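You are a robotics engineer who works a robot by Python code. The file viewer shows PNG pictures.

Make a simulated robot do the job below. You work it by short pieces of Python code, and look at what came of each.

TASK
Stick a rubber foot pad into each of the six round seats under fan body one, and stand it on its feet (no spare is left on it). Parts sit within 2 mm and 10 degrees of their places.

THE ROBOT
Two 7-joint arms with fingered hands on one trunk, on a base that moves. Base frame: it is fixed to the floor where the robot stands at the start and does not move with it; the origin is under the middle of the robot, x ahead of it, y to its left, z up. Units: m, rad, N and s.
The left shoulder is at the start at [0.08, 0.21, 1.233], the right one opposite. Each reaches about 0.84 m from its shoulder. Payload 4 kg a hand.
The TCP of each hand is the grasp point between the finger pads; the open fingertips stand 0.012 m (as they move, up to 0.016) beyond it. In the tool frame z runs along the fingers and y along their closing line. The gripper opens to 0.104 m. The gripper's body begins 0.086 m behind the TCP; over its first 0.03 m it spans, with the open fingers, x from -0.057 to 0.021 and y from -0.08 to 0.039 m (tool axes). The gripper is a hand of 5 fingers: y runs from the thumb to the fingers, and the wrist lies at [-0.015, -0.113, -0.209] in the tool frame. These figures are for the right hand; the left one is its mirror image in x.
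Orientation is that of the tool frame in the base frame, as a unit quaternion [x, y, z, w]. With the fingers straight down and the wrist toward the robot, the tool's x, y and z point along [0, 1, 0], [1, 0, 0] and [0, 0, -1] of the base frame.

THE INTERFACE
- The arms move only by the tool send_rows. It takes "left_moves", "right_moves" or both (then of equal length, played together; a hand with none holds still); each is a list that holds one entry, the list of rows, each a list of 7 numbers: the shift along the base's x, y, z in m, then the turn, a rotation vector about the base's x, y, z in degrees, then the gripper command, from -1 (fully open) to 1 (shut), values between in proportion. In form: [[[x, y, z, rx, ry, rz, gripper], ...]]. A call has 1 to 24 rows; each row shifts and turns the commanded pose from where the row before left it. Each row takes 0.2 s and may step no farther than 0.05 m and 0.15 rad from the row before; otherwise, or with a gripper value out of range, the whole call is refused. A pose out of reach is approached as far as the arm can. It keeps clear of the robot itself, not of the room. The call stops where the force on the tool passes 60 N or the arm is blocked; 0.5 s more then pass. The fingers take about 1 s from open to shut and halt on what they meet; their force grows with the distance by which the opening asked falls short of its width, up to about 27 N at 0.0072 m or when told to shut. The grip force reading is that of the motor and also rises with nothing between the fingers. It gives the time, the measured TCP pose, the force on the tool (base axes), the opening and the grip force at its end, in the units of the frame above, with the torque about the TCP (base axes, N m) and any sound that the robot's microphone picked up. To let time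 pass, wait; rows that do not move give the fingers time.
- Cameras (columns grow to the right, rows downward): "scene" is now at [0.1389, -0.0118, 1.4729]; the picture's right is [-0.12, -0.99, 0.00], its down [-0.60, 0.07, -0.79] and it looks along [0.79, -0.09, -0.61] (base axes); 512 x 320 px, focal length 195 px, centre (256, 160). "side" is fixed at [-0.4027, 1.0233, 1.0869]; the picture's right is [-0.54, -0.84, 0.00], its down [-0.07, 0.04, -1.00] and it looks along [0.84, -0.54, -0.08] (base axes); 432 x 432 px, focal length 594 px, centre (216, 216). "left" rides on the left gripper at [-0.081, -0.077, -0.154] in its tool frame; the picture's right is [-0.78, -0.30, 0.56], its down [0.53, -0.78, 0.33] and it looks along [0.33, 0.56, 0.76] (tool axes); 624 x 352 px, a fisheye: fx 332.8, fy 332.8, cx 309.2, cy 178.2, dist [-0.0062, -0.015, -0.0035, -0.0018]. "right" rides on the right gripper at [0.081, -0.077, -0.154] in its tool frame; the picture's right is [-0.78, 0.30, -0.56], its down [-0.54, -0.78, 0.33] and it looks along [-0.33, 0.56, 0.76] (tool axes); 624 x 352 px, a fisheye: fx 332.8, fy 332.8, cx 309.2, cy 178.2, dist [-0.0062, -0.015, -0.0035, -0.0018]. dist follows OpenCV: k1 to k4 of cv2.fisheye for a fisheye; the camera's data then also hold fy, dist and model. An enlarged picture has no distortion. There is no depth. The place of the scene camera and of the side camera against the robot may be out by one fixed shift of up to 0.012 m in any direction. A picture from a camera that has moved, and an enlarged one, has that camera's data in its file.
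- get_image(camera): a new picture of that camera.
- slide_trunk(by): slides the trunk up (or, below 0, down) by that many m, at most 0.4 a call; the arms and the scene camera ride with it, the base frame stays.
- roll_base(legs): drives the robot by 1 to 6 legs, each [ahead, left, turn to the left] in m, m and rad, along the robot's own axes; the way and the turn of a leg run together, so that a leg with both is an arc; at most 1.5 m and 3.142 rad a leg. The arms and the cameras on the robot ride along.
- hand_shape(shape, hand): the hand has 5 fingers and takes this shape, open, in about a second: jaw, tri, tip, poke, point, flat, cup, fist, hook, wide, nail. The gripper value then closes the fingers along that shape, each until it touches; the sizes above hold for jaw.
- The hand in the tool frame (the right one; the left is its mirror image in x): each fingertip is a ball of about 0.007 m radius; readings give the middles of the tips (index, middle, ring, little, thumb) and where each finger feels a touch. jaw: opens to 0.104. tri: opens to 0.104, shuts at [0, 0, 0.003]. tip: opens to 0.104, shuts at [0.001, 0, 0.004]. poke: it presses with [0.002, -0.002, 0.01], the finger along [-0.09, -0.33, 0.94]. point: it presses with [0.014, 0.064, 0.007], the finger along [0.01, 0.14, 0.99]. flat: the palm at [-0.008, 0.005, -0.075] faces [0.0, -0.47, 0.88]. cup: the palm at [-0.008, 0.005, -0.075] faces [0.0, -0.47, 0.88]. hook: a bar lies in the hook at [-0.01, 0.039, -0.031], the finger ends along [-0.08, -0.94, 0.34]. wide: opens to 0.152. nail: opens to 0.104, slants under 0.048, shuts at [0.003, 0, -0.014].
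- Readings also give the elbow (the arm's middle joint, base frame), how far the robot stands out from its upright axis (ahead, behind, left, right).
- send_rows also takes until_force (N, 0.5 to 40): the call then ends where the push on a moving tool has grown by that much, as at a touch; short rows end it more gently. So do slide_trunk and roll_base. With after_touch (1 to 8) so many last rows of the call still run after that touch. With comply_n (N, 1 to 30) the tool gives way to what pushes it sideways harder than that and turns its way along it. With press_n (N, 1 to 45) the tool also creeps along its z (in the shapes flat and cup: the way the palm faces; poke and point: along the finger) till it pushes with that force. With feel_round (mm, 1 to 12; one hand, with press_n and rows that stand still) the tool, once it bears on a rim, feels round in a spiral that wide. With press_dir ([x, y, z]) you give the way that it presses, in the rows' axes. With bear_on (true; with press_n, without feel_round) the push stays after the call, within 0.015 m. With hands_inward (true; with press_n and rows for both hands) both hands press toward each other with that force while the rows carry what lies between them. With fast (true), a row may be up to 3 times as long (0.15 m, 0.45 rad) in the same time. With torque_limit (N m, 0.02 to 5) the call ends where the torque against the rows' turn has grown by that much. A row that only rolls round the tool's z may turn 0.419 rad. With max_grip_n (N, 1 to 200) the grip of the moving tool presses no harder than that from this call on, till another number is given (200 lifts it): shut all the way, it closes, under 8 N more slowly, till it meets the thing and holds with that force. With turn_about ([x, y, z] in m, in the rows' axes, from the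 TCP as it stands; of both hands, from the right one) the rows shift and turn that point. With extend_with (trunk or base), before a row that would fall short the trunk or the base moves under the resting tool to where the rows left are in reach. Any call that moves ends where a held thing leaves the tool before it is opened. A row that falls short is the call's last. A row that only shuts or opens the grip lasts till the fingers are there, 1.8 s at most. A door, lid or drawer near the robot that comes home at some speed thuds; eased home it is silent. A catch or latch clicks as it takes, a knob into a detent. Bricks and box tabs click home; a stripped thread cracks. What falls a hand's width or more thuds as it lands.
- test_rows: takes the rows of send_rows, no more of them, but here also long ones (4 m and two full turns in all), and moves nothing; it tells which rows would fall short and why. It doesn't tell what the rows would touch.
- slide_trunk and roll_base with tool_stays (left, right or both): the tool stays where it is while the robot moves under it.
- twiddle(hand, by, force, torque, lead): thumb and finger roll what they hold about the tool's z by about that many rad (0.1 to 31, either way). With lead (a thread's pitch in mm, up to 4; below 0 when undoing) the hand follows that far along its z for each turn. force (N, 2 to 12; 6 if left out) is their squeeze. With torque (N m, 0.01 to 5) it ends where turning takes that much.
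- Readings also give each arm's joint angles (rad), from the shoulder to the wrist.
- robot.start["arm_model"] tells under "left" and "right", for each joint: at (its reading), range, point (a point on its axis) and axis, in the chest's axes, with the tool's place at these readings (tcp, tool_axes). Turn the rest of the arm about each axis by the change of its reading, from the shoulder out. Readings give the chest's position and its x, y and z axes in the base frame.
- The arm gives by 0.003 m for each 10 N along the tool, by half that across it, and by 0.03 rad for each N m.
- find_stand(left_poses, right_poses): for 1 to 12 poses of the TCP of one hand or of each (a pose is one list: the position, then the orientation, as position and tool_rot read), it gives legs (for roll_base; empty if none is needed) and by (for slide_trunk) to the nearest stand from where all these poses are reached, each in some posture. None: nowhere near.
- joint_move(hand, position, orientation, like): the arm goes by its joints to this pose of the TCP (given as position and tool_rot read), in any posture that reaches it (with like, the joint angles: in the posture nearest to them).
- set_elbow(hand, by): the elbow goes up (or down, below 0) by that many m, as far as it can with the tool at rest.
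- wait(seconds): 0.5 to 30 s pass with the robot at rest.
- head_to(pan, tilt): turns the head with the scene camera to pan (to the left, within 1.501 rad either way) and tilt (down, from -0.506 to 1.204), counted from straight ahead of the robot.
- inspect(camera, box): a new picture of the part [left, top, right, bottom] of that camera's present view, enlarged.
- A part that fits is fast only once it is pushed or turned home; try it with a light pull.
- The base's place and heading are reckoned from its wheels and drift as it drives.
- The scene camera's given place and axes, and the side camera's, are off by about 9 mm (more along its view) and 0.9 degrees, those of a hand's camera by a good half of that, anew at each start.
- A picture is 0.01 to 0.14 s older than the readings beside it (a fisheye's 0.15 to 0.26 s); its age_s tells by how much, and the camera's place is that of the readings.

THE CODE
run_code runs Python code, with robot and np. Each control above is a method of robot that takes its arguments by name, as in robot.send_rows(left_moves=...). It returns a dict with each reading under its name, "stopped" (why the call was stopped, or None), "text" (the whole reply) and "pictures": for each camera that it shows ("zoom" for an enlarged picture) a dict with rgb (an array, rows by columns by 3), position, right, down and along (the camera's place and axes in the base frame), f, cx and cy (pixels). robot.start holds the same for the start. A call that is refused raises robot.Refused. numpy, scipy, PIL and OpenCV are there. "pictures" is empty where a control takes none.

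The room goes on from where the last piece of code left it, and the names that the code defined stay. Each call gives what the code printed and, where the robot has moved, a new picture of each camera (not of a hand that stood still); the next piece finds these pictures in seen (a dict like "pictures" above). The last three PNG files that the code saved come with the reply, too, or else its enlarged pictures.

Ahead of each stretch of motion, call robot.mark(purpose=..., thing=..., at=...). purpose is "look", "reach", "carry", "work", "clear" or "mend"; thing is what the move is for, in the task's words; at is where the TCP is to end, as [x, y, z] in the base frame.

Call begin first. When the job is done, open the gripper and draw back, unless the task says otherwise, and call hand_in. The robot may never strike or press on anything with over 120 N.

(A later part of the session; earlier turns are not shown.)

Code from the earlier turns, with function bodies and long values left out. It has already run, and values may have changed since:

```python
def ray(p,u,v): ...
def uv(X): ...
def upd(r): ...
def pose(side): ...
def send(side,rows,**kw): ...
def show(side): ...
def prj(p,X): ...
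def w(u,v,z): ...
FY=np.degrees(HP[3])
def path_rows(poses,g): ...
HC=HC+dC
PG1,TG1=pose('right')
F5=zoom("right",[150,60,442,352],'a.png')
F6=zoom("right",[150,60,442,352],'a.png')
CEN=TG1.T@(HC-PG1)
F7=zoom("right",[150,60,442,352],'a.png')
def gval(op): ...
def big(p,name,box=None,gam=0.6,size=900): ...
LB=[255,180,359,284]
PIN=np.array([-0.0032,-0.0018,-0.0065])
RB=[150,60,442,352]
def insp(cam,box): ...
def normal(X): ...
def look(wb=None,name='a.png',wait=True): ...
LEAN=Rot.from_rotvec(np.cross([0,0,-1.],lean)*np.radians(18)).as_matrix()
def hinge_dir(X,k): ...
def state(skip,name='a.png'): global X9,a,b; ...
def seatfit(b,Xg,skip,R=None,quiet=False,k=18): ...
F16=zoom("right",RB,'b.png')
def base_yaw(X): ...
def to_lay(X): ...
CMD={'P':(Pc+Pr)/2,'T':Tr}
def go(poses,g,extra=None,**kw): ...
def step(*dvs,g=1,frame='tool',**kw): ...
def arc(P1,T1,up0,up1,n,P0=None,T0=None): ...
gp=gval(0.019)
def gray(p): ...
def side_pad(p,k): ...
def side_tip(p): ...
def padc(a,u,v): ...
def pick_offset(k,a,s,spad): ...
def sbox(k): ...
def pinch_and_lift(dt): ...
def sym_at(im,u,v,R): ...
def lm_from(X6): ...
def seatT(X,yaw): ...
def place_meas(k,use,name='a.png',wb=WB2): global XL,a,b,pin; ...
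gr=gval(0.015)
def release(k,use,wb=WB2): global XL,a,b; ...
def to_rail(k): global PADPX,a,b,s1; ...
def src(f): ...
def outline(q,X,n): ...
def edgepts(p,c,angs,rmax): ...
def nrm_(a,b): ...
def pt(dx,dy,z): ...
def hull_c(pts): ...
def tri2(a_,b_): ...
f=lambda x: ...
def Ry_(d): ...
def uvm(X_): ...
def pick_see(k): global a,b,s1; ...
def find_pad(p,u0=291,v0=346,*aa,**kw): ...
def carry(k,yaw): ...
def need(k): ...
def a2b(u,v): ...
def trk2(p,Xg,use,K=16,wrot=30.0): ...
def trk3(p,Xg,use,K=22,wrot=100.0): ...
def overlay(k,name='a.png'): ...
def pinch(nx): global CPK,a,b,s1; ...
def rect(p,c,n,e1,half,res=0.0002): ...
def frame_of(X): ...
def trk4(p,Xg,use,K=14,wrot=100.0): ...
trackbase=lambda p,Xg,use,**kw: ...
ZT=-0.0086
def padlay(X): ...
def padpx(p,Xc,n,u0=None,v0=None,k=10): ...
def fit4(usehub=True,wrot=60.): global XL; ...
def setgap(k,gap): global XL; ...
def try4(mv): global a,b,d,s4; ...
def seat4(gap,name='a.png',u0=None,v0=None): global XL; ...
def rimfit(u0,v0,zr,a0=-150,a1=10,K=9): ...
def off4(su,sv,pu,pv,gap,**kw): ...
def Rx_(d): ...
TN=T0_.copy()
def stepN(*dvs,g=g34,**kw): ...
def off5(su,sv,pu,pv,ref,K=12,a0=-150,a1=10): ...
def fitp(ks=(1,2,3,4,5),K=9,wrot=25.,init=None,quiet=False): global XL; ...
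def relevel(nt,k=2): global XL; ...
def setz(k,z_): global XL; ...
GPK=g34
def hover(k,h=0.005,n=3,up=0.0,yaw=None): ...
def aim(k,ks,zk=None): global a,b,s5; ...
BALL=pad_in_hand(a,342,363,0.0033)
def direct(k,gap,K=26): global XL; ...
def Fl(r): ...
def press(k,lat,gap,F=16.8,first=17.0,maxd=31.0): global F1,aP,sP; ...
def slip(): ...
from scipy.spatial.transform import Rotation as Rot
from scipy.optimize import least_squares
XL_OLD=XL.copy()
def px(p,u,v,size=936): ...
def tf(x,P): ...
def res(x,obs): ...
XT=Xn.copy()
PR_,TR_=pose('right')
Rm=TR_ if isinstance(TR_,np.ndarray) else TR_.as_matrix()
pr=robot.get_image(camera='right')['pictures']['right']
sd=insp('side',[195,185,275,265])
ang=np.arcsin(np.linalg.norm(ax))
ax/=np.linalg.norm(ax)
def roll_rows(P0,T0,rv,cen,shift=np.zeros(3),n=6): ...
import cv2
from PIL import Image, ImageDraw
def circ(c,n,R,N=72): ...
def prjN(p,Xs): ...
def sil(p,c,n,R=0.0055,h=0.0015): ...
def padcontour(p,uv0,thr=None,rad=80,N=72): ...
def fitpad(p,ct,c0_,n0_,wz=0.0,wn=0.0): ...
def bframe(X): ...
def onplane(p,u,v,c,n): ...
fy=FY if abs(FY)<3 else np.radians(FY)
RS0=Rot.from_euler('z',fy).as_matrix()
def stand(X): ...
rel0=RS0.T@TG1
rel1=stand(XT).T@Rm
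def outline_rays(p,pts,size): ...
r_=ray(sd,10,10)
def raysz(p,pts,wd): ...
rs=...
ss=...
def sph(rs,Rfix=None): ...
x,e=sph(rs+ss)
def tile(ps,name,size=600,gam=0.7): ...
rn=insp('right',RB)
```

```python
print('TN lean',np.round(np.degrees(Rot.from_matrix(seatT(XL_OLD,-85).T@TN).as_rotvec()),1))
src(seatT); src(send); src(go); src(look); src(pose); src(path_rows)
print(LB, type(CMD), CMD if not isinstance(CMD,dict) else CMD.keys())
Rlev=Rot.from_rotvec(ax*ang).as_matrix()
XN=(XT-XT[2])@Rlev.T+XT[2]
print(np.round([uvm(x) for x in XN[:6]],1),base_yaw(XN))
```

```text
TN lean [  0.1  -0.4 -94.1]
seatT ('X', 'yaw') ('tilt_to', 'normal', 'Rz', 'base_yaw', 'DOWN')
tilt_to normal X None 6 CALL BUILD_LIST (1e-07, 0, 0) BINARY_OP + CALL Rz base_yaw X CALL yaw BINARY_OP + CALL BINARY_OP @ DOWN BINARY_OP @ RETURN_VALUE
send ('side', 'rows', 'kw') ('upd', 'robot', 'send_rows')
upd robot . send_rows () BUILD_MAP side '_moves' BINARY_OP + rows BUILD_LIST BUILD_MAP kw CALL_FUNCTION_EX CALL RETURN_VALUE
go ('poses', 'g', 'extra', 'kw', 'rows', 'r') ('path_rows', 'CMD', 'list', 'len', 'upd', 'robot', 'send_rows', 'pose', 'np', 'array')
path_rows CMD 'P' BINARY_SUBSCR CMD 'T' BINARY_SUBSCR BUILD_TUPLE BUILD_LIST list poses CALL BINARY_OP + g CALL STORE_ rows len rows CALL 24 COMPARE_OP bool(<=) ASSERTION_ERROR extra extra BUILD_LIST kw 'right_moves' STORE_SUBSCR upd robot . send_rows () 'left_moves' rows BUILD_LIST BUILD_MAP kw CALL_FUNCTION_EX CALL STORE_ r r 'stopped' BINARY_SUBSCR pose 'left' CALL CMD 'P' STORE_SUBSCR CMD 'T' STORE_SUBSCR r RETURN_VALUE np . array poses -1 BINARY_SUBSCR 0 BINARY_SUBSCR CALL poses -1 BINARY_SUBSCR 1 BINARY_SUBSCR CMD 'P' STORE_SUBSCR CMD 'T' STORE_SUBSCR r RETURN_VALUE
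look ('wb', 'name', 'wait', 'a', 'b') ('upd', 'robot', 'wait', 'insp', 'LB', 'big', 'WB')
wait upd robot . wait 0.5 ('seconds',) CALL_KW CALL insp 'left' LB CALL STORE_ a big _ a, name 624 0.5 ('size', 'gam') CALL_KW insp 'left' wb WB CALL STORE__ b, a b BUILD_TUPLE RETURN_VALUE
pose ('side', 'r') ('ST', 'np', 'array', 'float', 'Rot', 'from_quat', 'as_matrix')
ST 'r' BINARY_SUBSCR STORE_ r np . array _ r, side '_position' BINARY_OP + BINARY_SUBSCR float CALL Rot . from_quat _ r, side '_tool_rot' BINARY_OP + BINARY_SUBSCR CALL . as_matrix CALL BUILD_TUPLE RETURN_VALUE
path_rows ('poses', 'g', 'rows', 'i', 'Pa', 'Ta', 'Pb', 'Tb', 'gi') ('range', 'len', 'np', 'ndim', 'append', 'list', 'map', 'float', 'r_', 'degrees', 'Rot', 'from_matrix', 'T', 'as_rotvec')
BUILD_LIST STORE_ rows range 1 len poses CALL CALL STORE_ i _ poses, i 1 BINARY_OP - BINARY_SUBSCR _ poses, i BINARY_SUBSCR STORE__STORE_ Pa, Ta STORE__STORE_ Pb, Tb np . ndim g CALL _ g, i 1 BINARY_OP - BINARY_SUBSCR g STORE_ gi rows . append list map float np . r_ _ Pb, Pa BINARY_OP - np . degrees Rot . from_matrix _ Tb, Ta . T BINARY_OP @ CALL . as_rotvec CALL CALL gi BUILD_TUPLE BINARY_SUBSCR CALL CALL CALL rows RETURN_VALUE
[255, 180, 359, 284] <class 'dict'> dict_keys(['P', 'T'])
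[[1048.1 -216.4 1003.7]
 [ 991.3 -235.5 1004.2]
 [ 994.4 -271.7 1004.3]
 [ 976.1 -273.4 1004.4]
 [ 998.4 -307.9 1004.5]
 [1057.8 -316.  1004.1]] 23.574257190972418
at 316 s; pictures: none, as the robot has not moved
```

```python
BN=bframe(XN); nN=BN[:,2]
def Rxd(a): return Rot.from_euler('x',a,degrees=True).as_matrix()
def Ryd(a): return Rot.from_euler('y',a,degrees=True).as_matrix()
def Rzd(a): return Rot.from_euler('z',a,degrees=True).as_matrix()
T3=seatT(XN,-54)@Rxd(5)
d3=BN@np.array([0.59,-0.81,0])
P3=XN[3]+0.003*d3+0.040*nN
n_=10
rrows,rposes=roll_rows(PR_,Rm,ax*ang,XT[2],n=n_)
def interp(P0,T0,P1,T1,n,lift=0.0,up=np.array([0,0,1.])):
    rv=Rot.from_matrix(T1@T0.T).as_rotvec(); out=[]
    for i in range(1,n+1):
        f=0.5-0.5*np.cos(np.pi*i/n)
        out.append((P0+(P1-P0)*f+up*lift*np.sin(np.pi*i/n),Rot.from_rotvec(rv*f).as_matrix()@T0))
    return out
lp=interp(CMD['P'],CMD['T'],P3,T3,n_,lift=0.006)
lrows=path_rows([(CMD['P'],CMD['T'])]+lp,GPK)
print(np.round(np.array(lrows),3)[[0,4,9]])
r=robot.test_rows(left_moves=[lrows],right_moves=[rrows]); print(r['text'][:300])
if 'every row' in r['text']:
    robot.mark(purpose='mend',thing='fan body one (level its seats again)',at=[float(x) for x in rposes[-1][0]])
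    r=go(lp,GPK,right_moves=[rrows]); print(r['stopped'])
    show('left'); show('right')
    sd=insp('side',[190,160,270,240]); big(sd,'c.png')
    b=insp('left',[200,130,422,352]); big(b,'b.png',size=936)
```

```text
[[-0.     0.     0.002  0.313  0.404 -0.634  0.346]
 [-0.003  0.002  0.003  1.977  2.55  -4.003  0.346]
 [-0.     0.    -0.001  0.313  0.404 -0.634  0.346]]
every row is in reach
left fingertips at the last pose, as now bent (base frame): [[1.015, 0.037, 1.041], [1.02, 0.047, 1.091], [1.026, 0.062, 1.099], [1.032, 0.073, 1.106], [1.013, 0.034, 1.085]]
right fingertips at the last pose, as now bent (base frame): [[1.042, 0.096, 0.884], [1.033, 0.1, 0.901
None
left {'position': [1.0149, 0.0397, 1.0434], 'tool_rot': [0.867, 0.496, -0.027, -0.037], 'wrist_force': [-0.3, -0.1, -0.2], 'ft_torque': [0.03, 0.02, 0.01], 'opening': 0.0001, 'grip_force': 0.1, 'shape': 'poke', 'fingertips': [[-0.0023, 0.0004, 0.0037], [0.0082, -0.0034, -0.0471], [0.0243, -0.007, -0.0552], [0.0369, -0.0079, -0.062], [-0.0061, -0.0018, -0.0407]], 'joint angles': [-0.124, 1.538, -1.417, 1.607, 1.117, -1.363, 0.901], 'elbow': [0.9142, 0.3982, 1.2181]}
right {'position': [1.0382, 0.0467, 0.9328], 'tool_rot': [-0.321, 0.311, -0.115, 0.887], 'wrist_force': [-0.6, 0.3, -3.3], 'ft_torque': [-0.01, 0.04, 0.0], 'opening': 0.1, 'grip_force': 26.9, 'shape': 'wide', 'fingertips': [[0.0069, 0.0683, -0.0028], [-0.0088, 0.062, 0.0029], [-0.0294, 0.0609, -0.0012], [-0.0438, 0.0575, -0.0195], [0.0017, -0.0484, 0.003]], 'touch': [[0.0073, 0.0633, -0.0027], [-0.0105, 0.06, 0.0009], [-0.026, 0.0569, -0.0045], None, [0.0026, -0.0438, -0.006]], 'joint angles': [0.429, -0.415, 0.162, 1.662, 1.805, -1.375, 1.723], 'elbow': [0.6133, -0.0559, 0.9645]}
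at 318 s; pictures: scene, right, left, side, c.png, b.png
```

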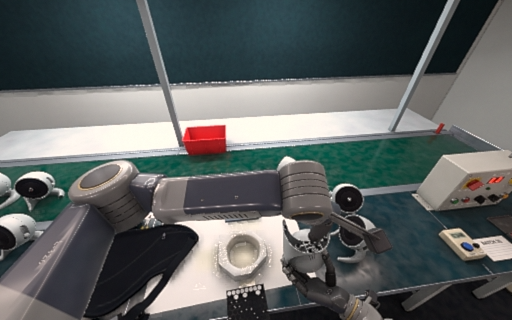

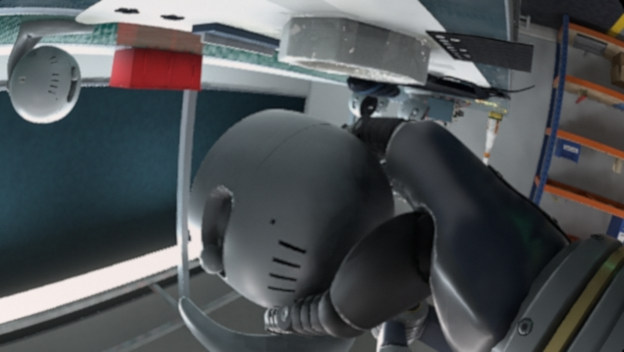

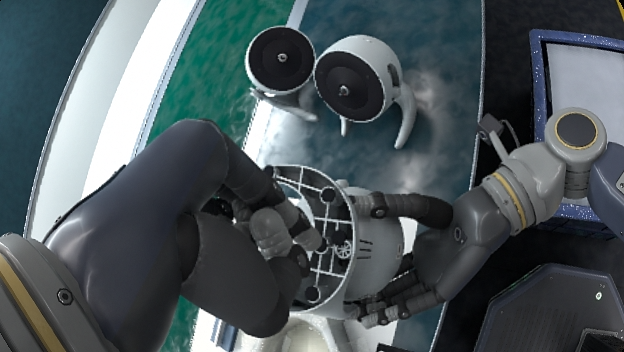

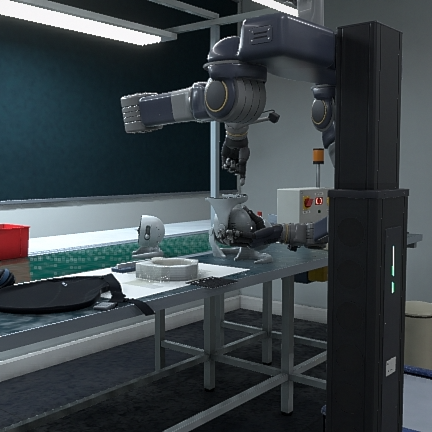

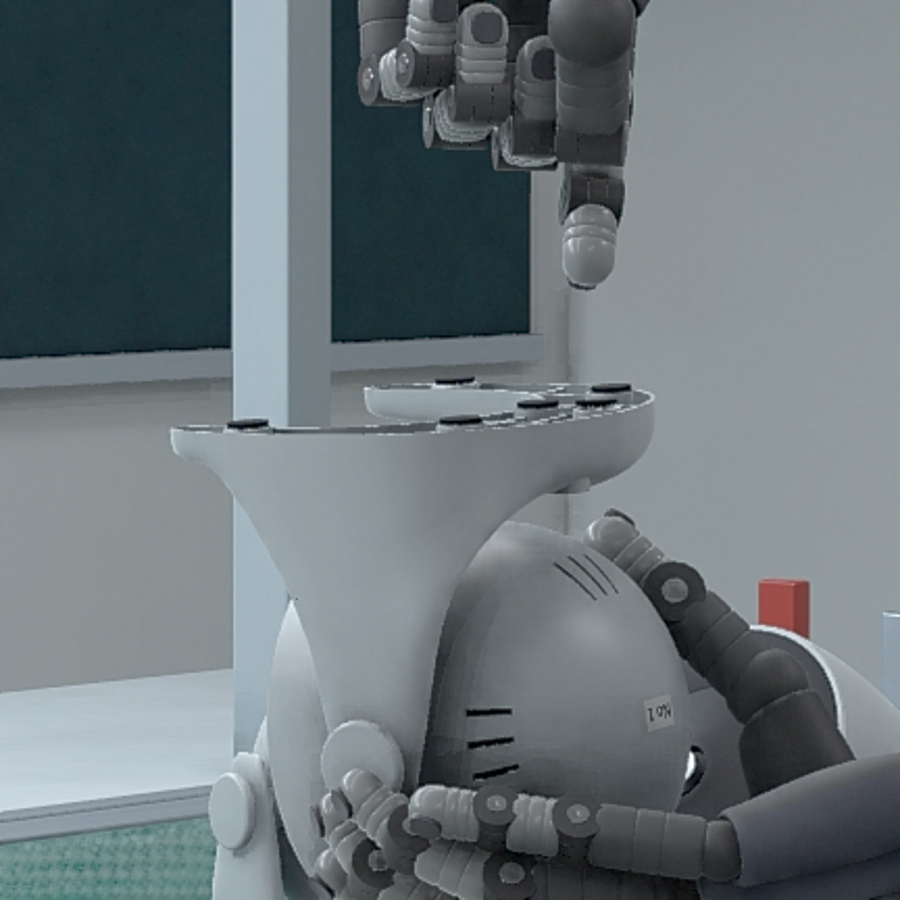

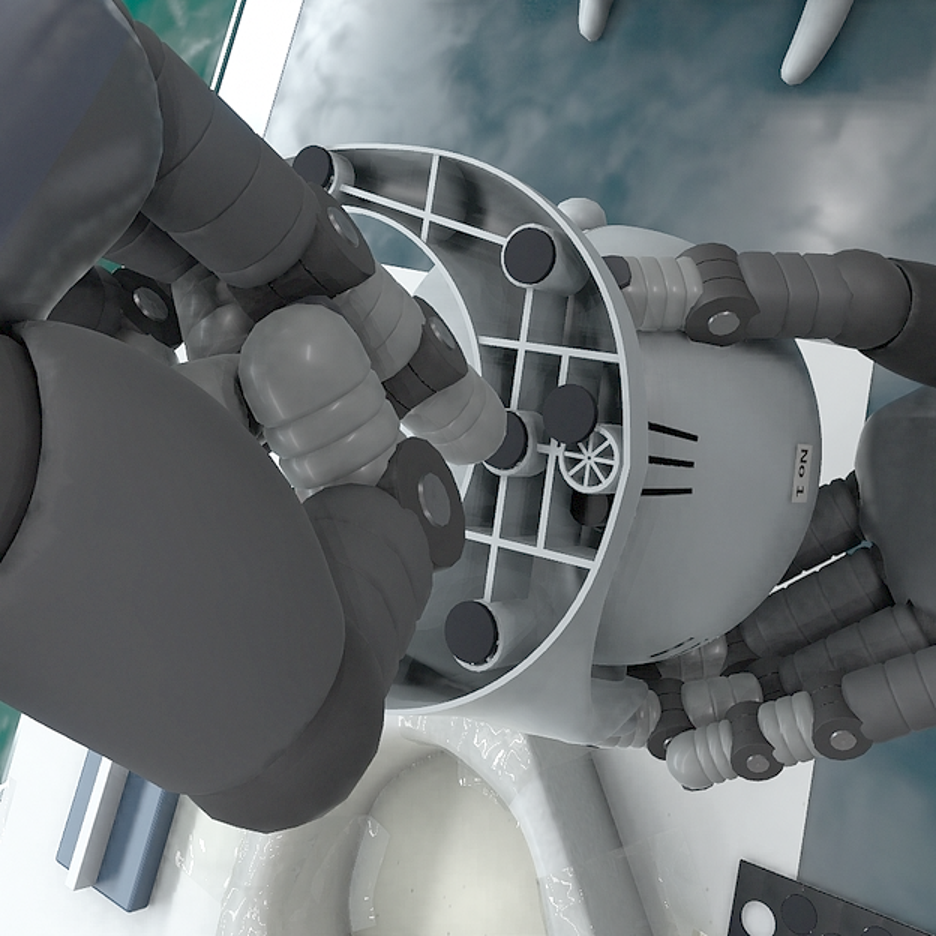

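```python
robot.mark(purpose='mend',thing='foot pad 3 (push back onto its seat)',at=[float(x) for x in XN[3]+0.003*d3+0.004*nN])
r=upd(robot.hand_shape(shape='nail',hand='left')); show('left')
b=insp('left',[240,150,400,310]); big(b,'b.png',size=1248)
sd=insp('side',[200,180,250,230]); big(sd,'c.png')
sc=robot.get_image(camera='scene')['pictures']['scene']; u_,v_=prj(sc,XN[2])
z3=insp('scene',[int(u_-32),int(v_-26),int(u_+32),int(v_+14)]); big(z3,'a.png',size=1024)
```

```text
left {'position': [1.0149, 0.0399, 1.0432], 'tool_rot': [0.867, 0.496, -0.027, -0.036], 'wrist_force': [-0.3, -0.1, -0.1], 'ft_torque': [0.0, 0.03, 0.02], 'opening': 0.0932, 'grip_force': 0.1, 'shape': 'nail', 'fingertips': [[0.0001, 0.0582, 0.0032], [0.0082, -0.0034, -0.0471], [0.0243, -0.007, -0.0552], [0.0362, -0.0085, -0.0625], [-0.0003, -0.0569, 0.002]], 'joint angles': [-0.124, 1.538, -1.419, 1.607, 1.115, -1.361, 0.902], 'elbow': [0.9142, 0.3982, 1.2181]}
at 320 s; pictures: scene, left, side, b.png, c.png, a.png
```

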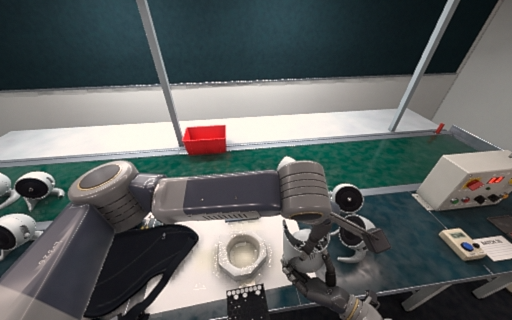

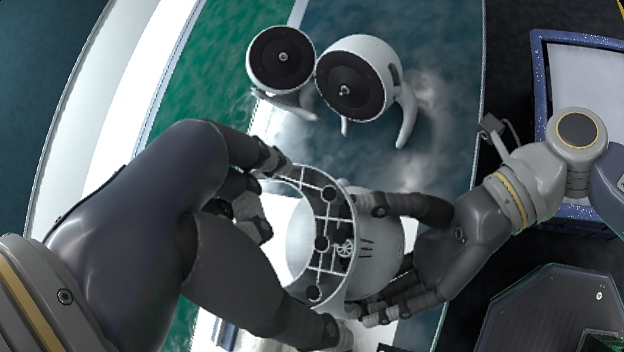

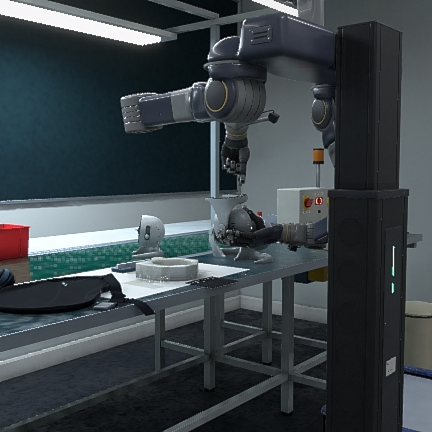

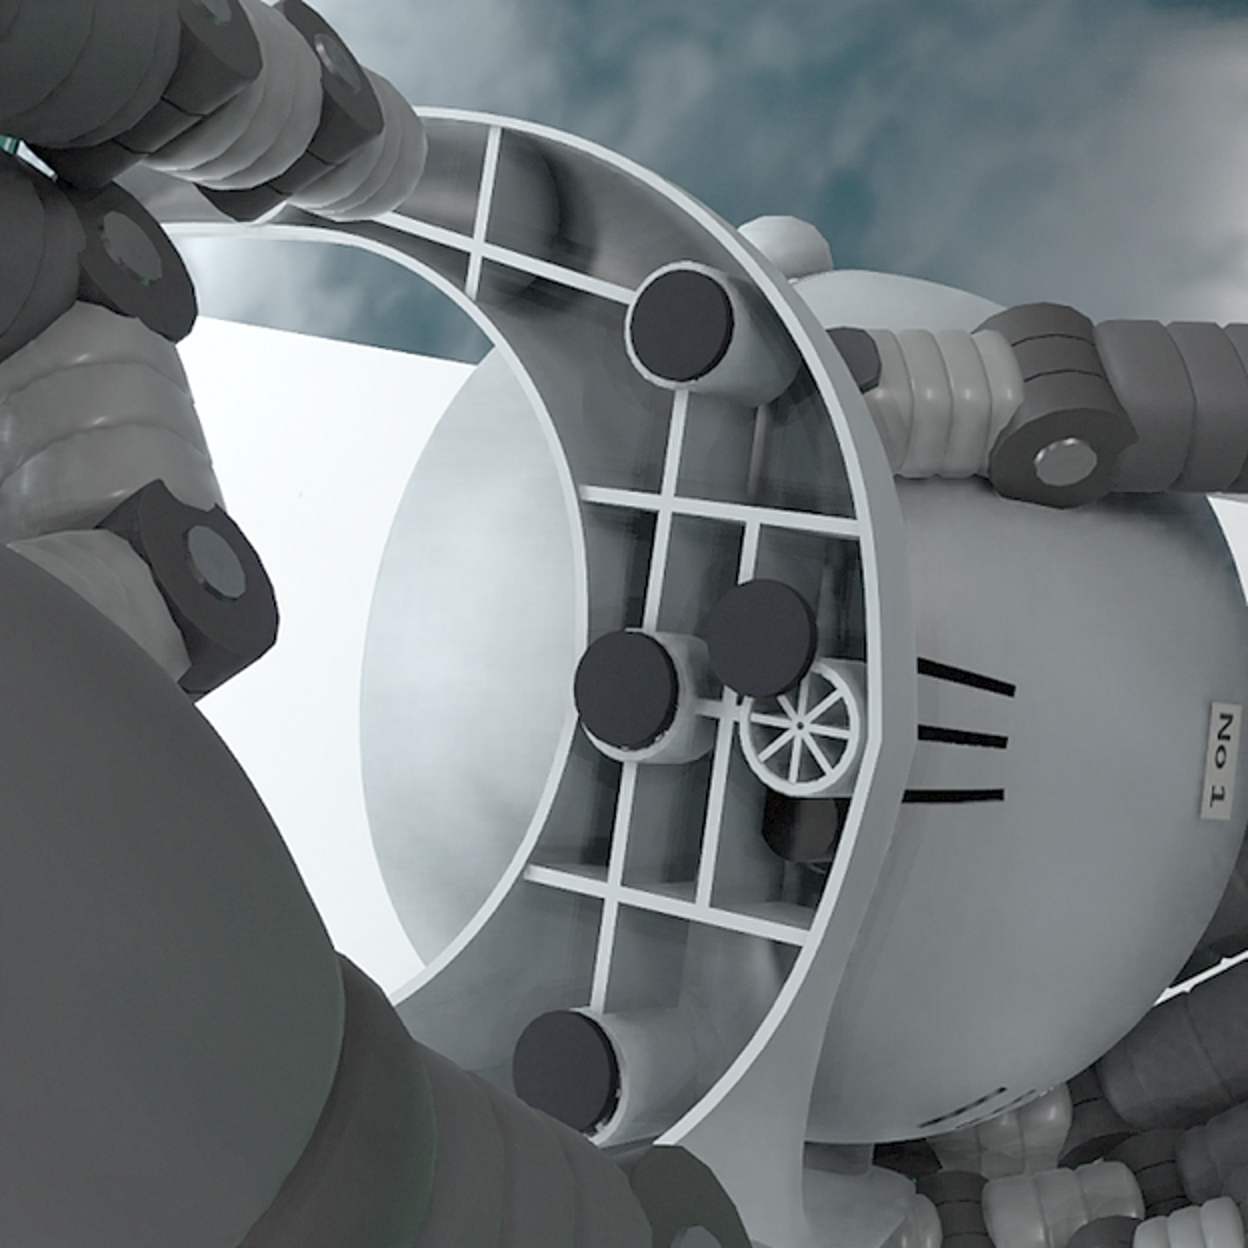

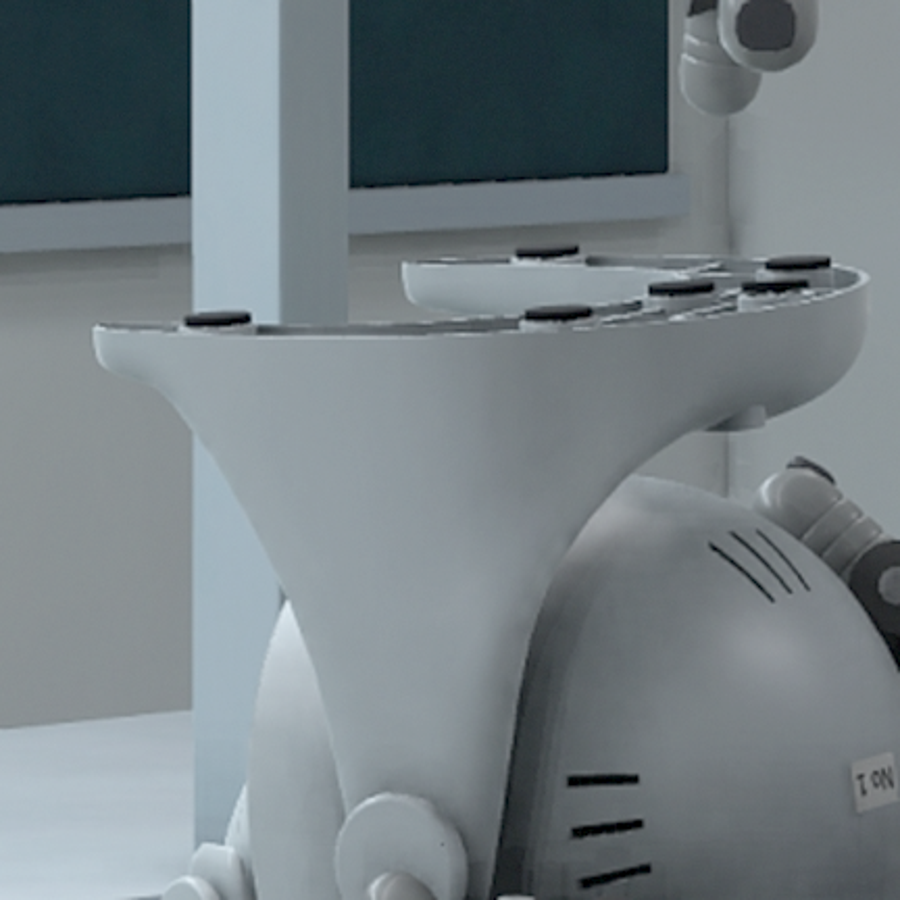

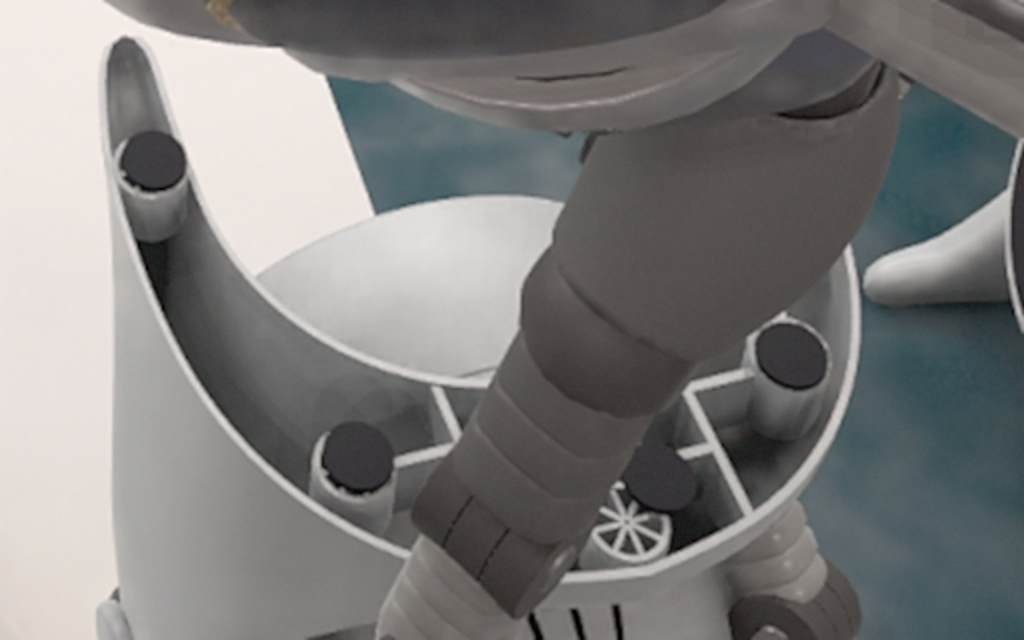

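```python
def basefit(obs,X0,wrot=0.0,wz=0.0):
    c0=X0[:6].mean(0); n0=normal(X0)
    def tf_(x,P): return Rot.from_rotvec(x[3:]).apply(P-c0)+c0+x[:3]
    def res_(x):
        r=[]
        for p,i,(u,v),h in obs:
            r+=list((np.array(prj(p,tf_(x,X0[i]+n0*h)))-[u,v])*1000/p['f'])
        return np.r_[r,wrot*x[3:],wz*1e3*(x[:3]@n0)]
    s_=least_squares(res_,np.zeros(6),x_scale=[.001]*3+[.02]*3)
    return tf_(s_.x,X0),s_.x,s_.fun
def padon(p,uv0,X,k,h=0.00075,rad=None,tol=1.5):
    """offset (fwd,left) in mm of a flat pad near seat k"""
    n=normal(X); B_=bframe(X)
    c=onplane(p,*uv0,X[k]+n*(h+0.0007),n)-n*0.0007
    Rp=p['f']*0.0055/np.linalg.norm(c-np.array(p['position']))
    ct=padcontour(p,uv0,rad=Rp*1.5)
    def f(x,ct): 
        hl=sil(p,c+B_[:,:2]@x[:2]*1e-3,n,R=0.0055+x[2]*1e-3)
        return np.r_[[cv2.pointPolygonTest(hl,(float(a),float(b_)),True) for a,b_ in ct],5*x[2]]
    x=np.zeros(3)
    for it in range(3):
        s_=least_squares(f,x,loss='cauchy',f_scale=0.5,args=(ct,),jac=lambda x,ct:np.array([(f(x+e,ct)-f(x-e,ct))/(2*e.sum()) for e in np.eye(3)*.03]).T); x=s_.x
        ct=ct[np.abs(s_.fun[:-1])<tol*(3-it)]
    cc=c+B_[:,:2]@x[:2]*1e-3
    return np.round(((cc-X[k])@B_*1e3)[:2],2),len(ct),round(x[2],2),cc
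def draw(p,X,name,pads=(),size=1248,gam=0.6,extra=()):
    a_=(255*(p['rgb']/255.)**gam).astype(np.uint8); k=size/a_.shape[1]
    im=Image.fromarray(a_).resize((size,int(a_.shape[0]*k)),Image.BICUBIC); d=ImageDraw.Draw(im); n=normal(X)
    for i in range(6): d.line([tuple((q+.5)*k-.5) for q in prjN(p,circ(X[i],n,0.00625))],fill='yellow')
    for c in pads: d.line([tuple((q+.5)*k-.5) for q in prjN(p,circ(c+n*0.00075,n,0.0055))],fill='lime')
    for c in list(X[6:])+list(extra):
        q=(np.array(prj(p,c))+.5)*k-.5; d.ellipse([q[0]-2,q[1]-2,q[0]+2,q[1]+2],fill='red')
    im.save(name)
S2=1248
obs=[(b,3,px(b,801,725,S2),0),(b,7,px(b,668,503,S2),0),(b,8,px(b,480,247,S2),0),(b,6,px(b,614,890,S2),0),(b,9,px(b,731,711,S2),0)]
X1,x,e=basefit(obs,XN,wrot=10); print(np.round(x[:3]*1e3,1),np.round(np.degrees(x[3:]),1),np.round(e,2),normal(X1))
pc={}
for k,q in {1:(563,1068),2:(623,688),3:(760,636),4:(679,324)}.items():
    o=padon(b,px(b,*q,S2),X1,k); pc[k]=o[3]; print(k,o[:3])
draw(b,X1,'a.png',pads=pc.values())
```

```text
[ 2.3  0.1 -4.6] [-3.6 -1.  -0.2] [ 0.33  0.06  0.28 -0.01 -0.03  0.05  0.09  0.08 -0.67 -0.18 -0.62 -0.17 -0.03 -0.  ] [-0.017   0.062   0.9979]
1 (array([ 0.81, -0.35]), 52, np.float64(0.11))
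2 (array([ 0.61, -0.35]), 65, np.float64(0.11))
3 (array([ 5.04, -7.31]), 36, np.float64(0.08))
4 (array([-0.33,  0.07]), 72, np.float64(0.07))
at 320 s; pictures: a.png
```

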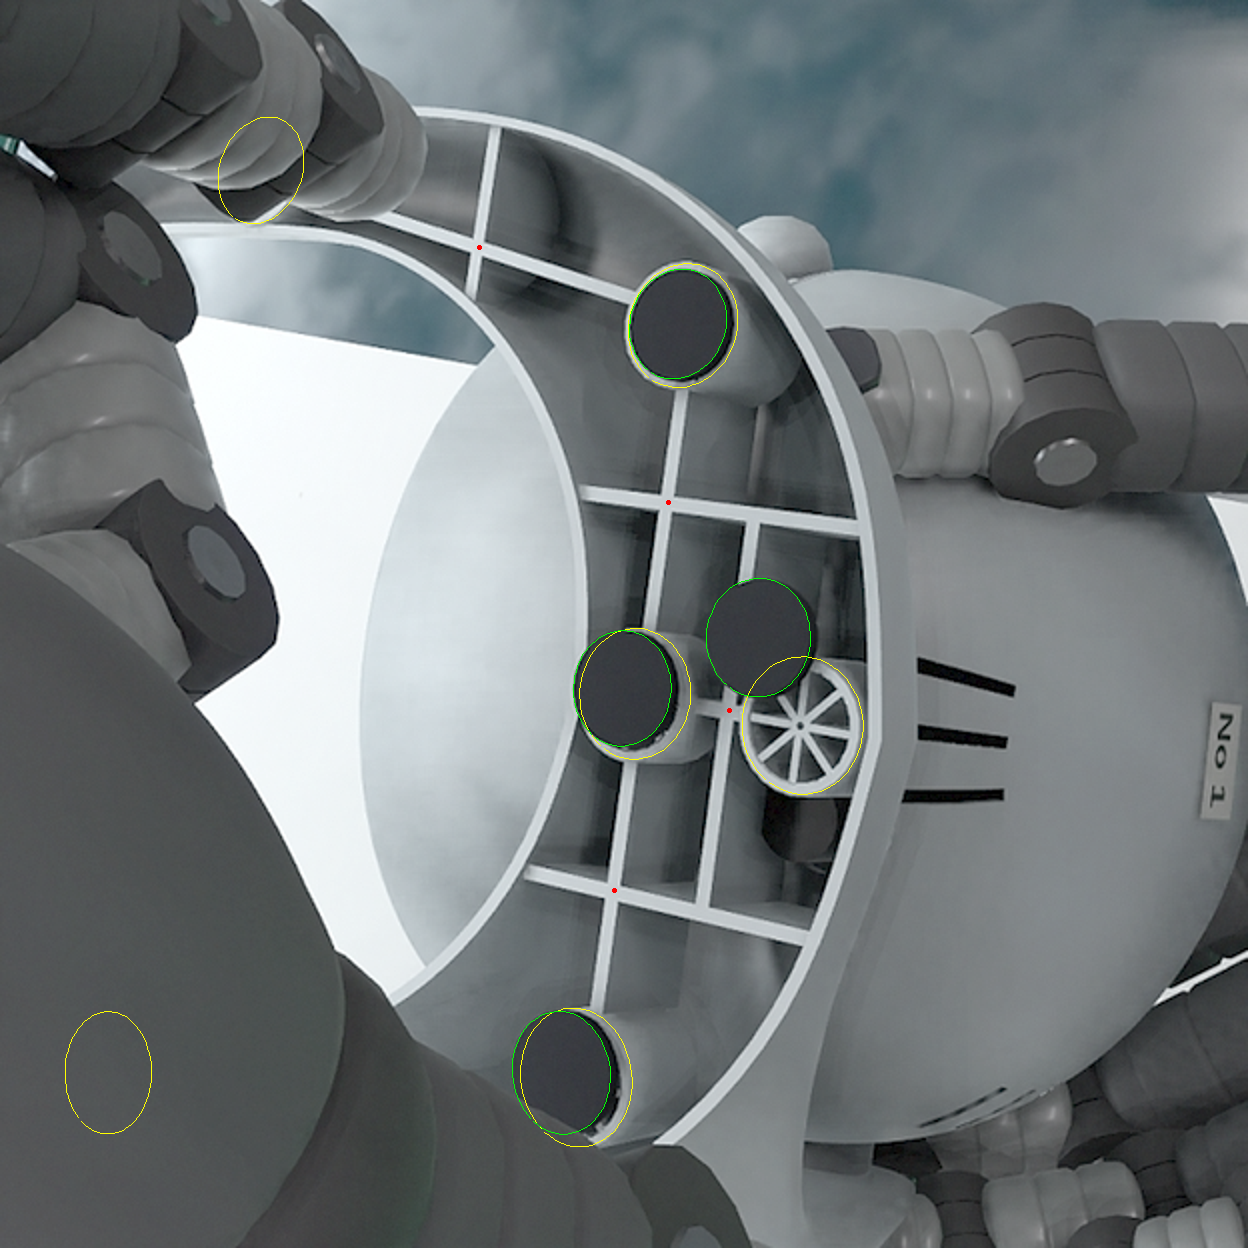

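```python
def sidepts(p,box,size,thr=45):
    pass
def jointfit(obs,sobs,X0,wrot=3.0):
    c0=X0[:6].mean(0); n0=normal(X0)
    def tf_(x,P): return Rot.from_rotvec(x[3:6]).apply(P-c0)+c0+x[:3]
    def res_(x):
        r=[]
        for p,i,(u,v),h in obs:
            r+=list((np.array(prj(p,tf_(x,X0[i]+n0*h)))-[u,v])*1000/p['f']/0.5)
        for p,Pp,(u,v) in sobs:
            r+=list((np.array(prj(p,tf_(x,Pp)))-[u,v]+x[6:8])*1000/p['f']/np.array([0.3,0.12]))
        return np.r_[r,wrot*x[3:6]]
    s_=least_squares(res_,np.zeros(8),x_scale=[.001]*3+[.02]*3+[1,1])
    return tf_(s_.x,X0),s_.x,s_.fun
n1=normal(X1); B1_=bframe(X1)
off={0:(0.3,-0.8),1:(.8,-.35),2:(.6,-.35),4:(-.3,.1),5:(1.0,-2.3)}
sob=[(sd,X1[k]+B1_@np.r_[off[k],0.75]*1e-3,px(sd,*q,900)) for k,q in {0:(218,319),1:(558,313),2:(682,288),4:(798,262),5:(547,251)}.items()]
X2_,x,e=jointfit(obs,sob,X1); print(np.round(x[:3]*1e3,1),np.round(np.degrees(x[3:6]),1),x[6:],np.round(e,1),np.round(uv(normal(X2_)),3))
print(np.round([uvm(x) for x in X2_[:6]],1))
SOFF=x[6:8]/sd['f']
# pad 3 in the side view
for hh in (-0.5,0,0.75):
    o=padon(b,px(b,760,636,S2),X2_,3,h=hh*1e-3); q=(np.array(prj(sd,o[3]))+SOFF*sd['f']+.5)*900/sd['rgb'].shape[1]-.5
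    print(hh,o[:3],np.round(q))
sz=insp('side',[226,190,250,202]); big(sz,'c.png',size=1300)
```

```text
[-0.1 -0.   0. ] [-0.3  0.3  0.1] [57.2944 -8.802 ] [ 0.5 -0.   0.3 -0.2 -0.3  0.2  0.8  0.4 -1.3 -0.4 -1.5  0.2 -0.4 -0.2 -0.  -0.6  0.6  0.8  1.3 -0.2 -0.   0.   0. ] [0.009 0.068 0.998]
[[1050.3 -217.2  995.2]
 [ 993.5 -236.1  997.4]
 [ 996.5 -272.3 1000. ]
 [ 978.2 -274.  1000.4]
 [1000.5 -308.4 1002.5]
 [1059.9 -316.6 1002.3]]
-0.5 (array([ 5.65, -7.27]), 36, np.float64(0.11)) [774. 291.]
0 (array([ 5.39, -7.28]), 36, np.float64(0.09)) [776. 288.]
0.75 (array([ 4.99, -7.3 ]), 36, np.float64(0.07)) [778. 283.]
at 320 s; pictures: c.png
```

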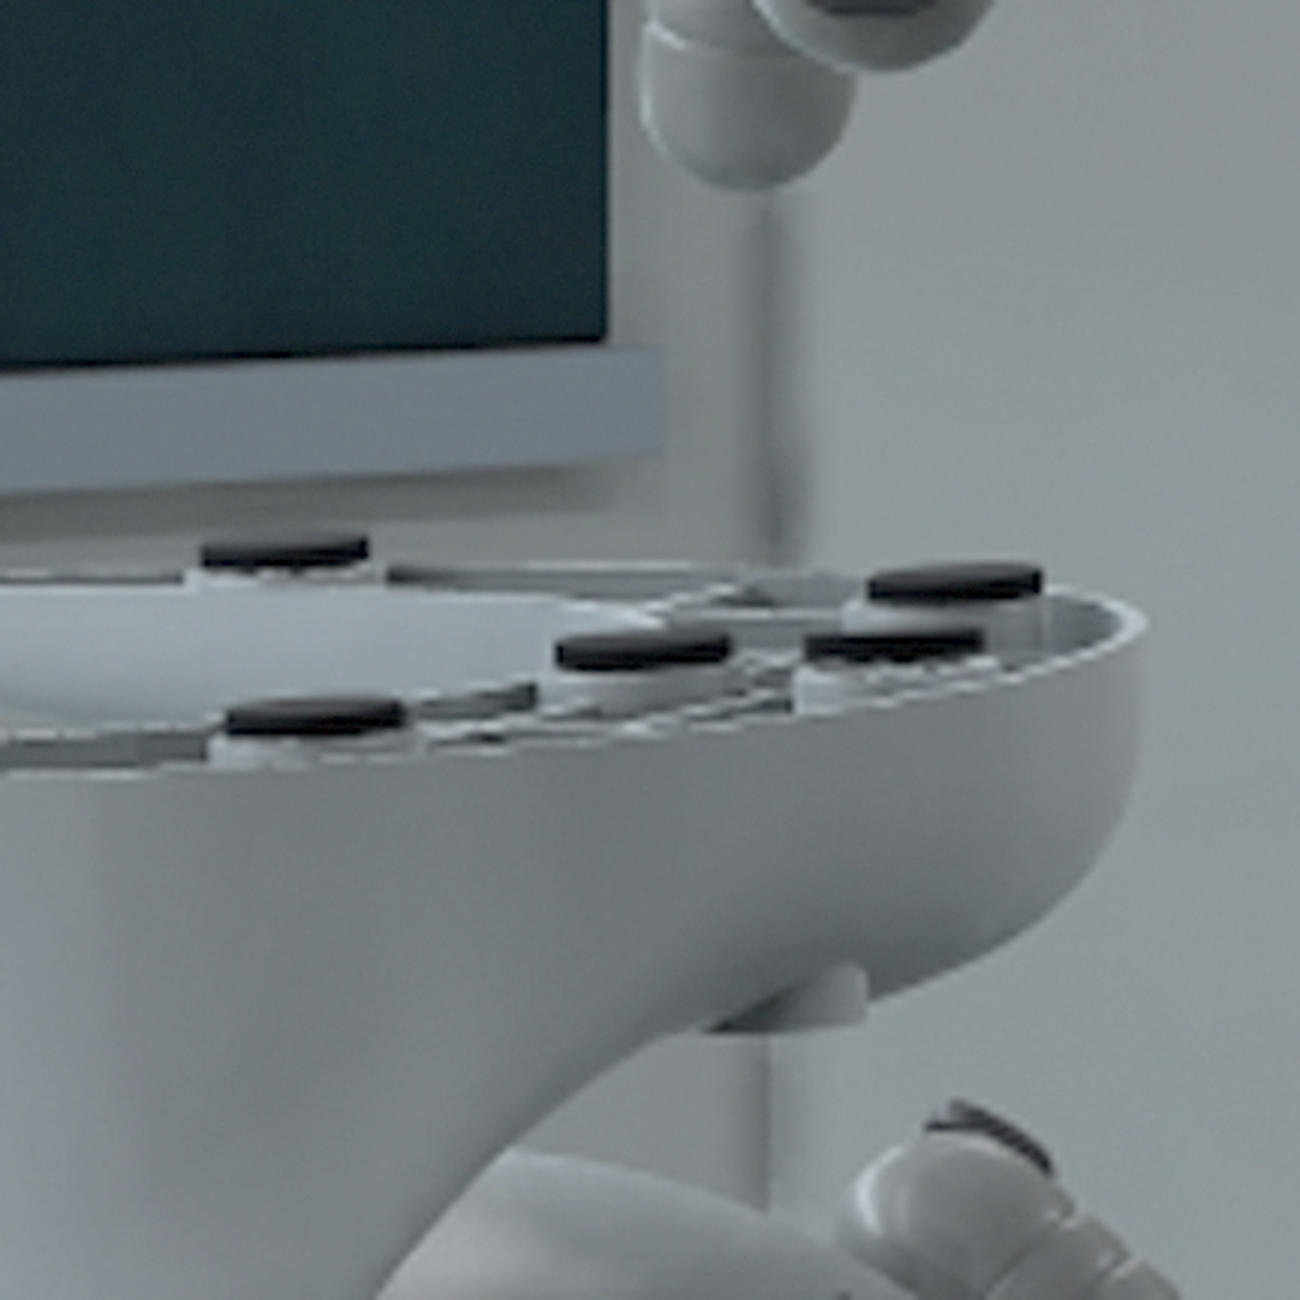

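```python
XL=X2_.copy(); BN=bframe(XL); nN=BN[:,2]
d3=BN@np.array([5.3,-7.3,0]); d3/=np.linalg.norm(d3)
T3=seatT(XL,-54)@Rxd(5)
G28=gval(0.028)
pad3=XL[3]+0.009*d3
ex=T3[:,0]
P3=pad3-0.003*d3+0.003*ex+0.012*nN
lp=interp(CMD['P'],CMD['T'],P3,T3,6)
r=go(lp,list(np.linspace(0,G28,4))+[G28]*2); print(r['stopped'])
a,b=look([240,150,400,310]); show('left')
big(b,'b.png',size=936)
SBX=[226,186,250,210]
sz=insp('side',SBX); big(sz,'c.png',size=864)
```

```text
None
left {'position': [1.0218, 0.0418, 1.012], 'tool_rot': [0.868, 0.495, -0.037, -0.002], 'wrist_force': [-0.3, -0.1, -0.2], 'mean force': [0.05, 0.09, -0.3], 'ft_torque': [-0.01, -0.05, 0.03], 'opening': 0.0286, 'grip_force': 0.0, 'shape': 'nail', 'fingertips': [[-0.0019, 0.0217, -0.0147], [0.0082, -0.0034, -0.0471], [0.0243, -0.007, -0.0552], [0.0364, -0.0077, -0.0601], [-0.002, -0.0222, -0.0158]], 'joint angles': [-0.063, 1.436, -1.461, 1.644, 1.016, -1.251, 0.916], 'elbow': [0.9079, 0.4151, 1.1914]}
at 322 s; pictures: scene, left, side, a.png, b.png, c.png
```

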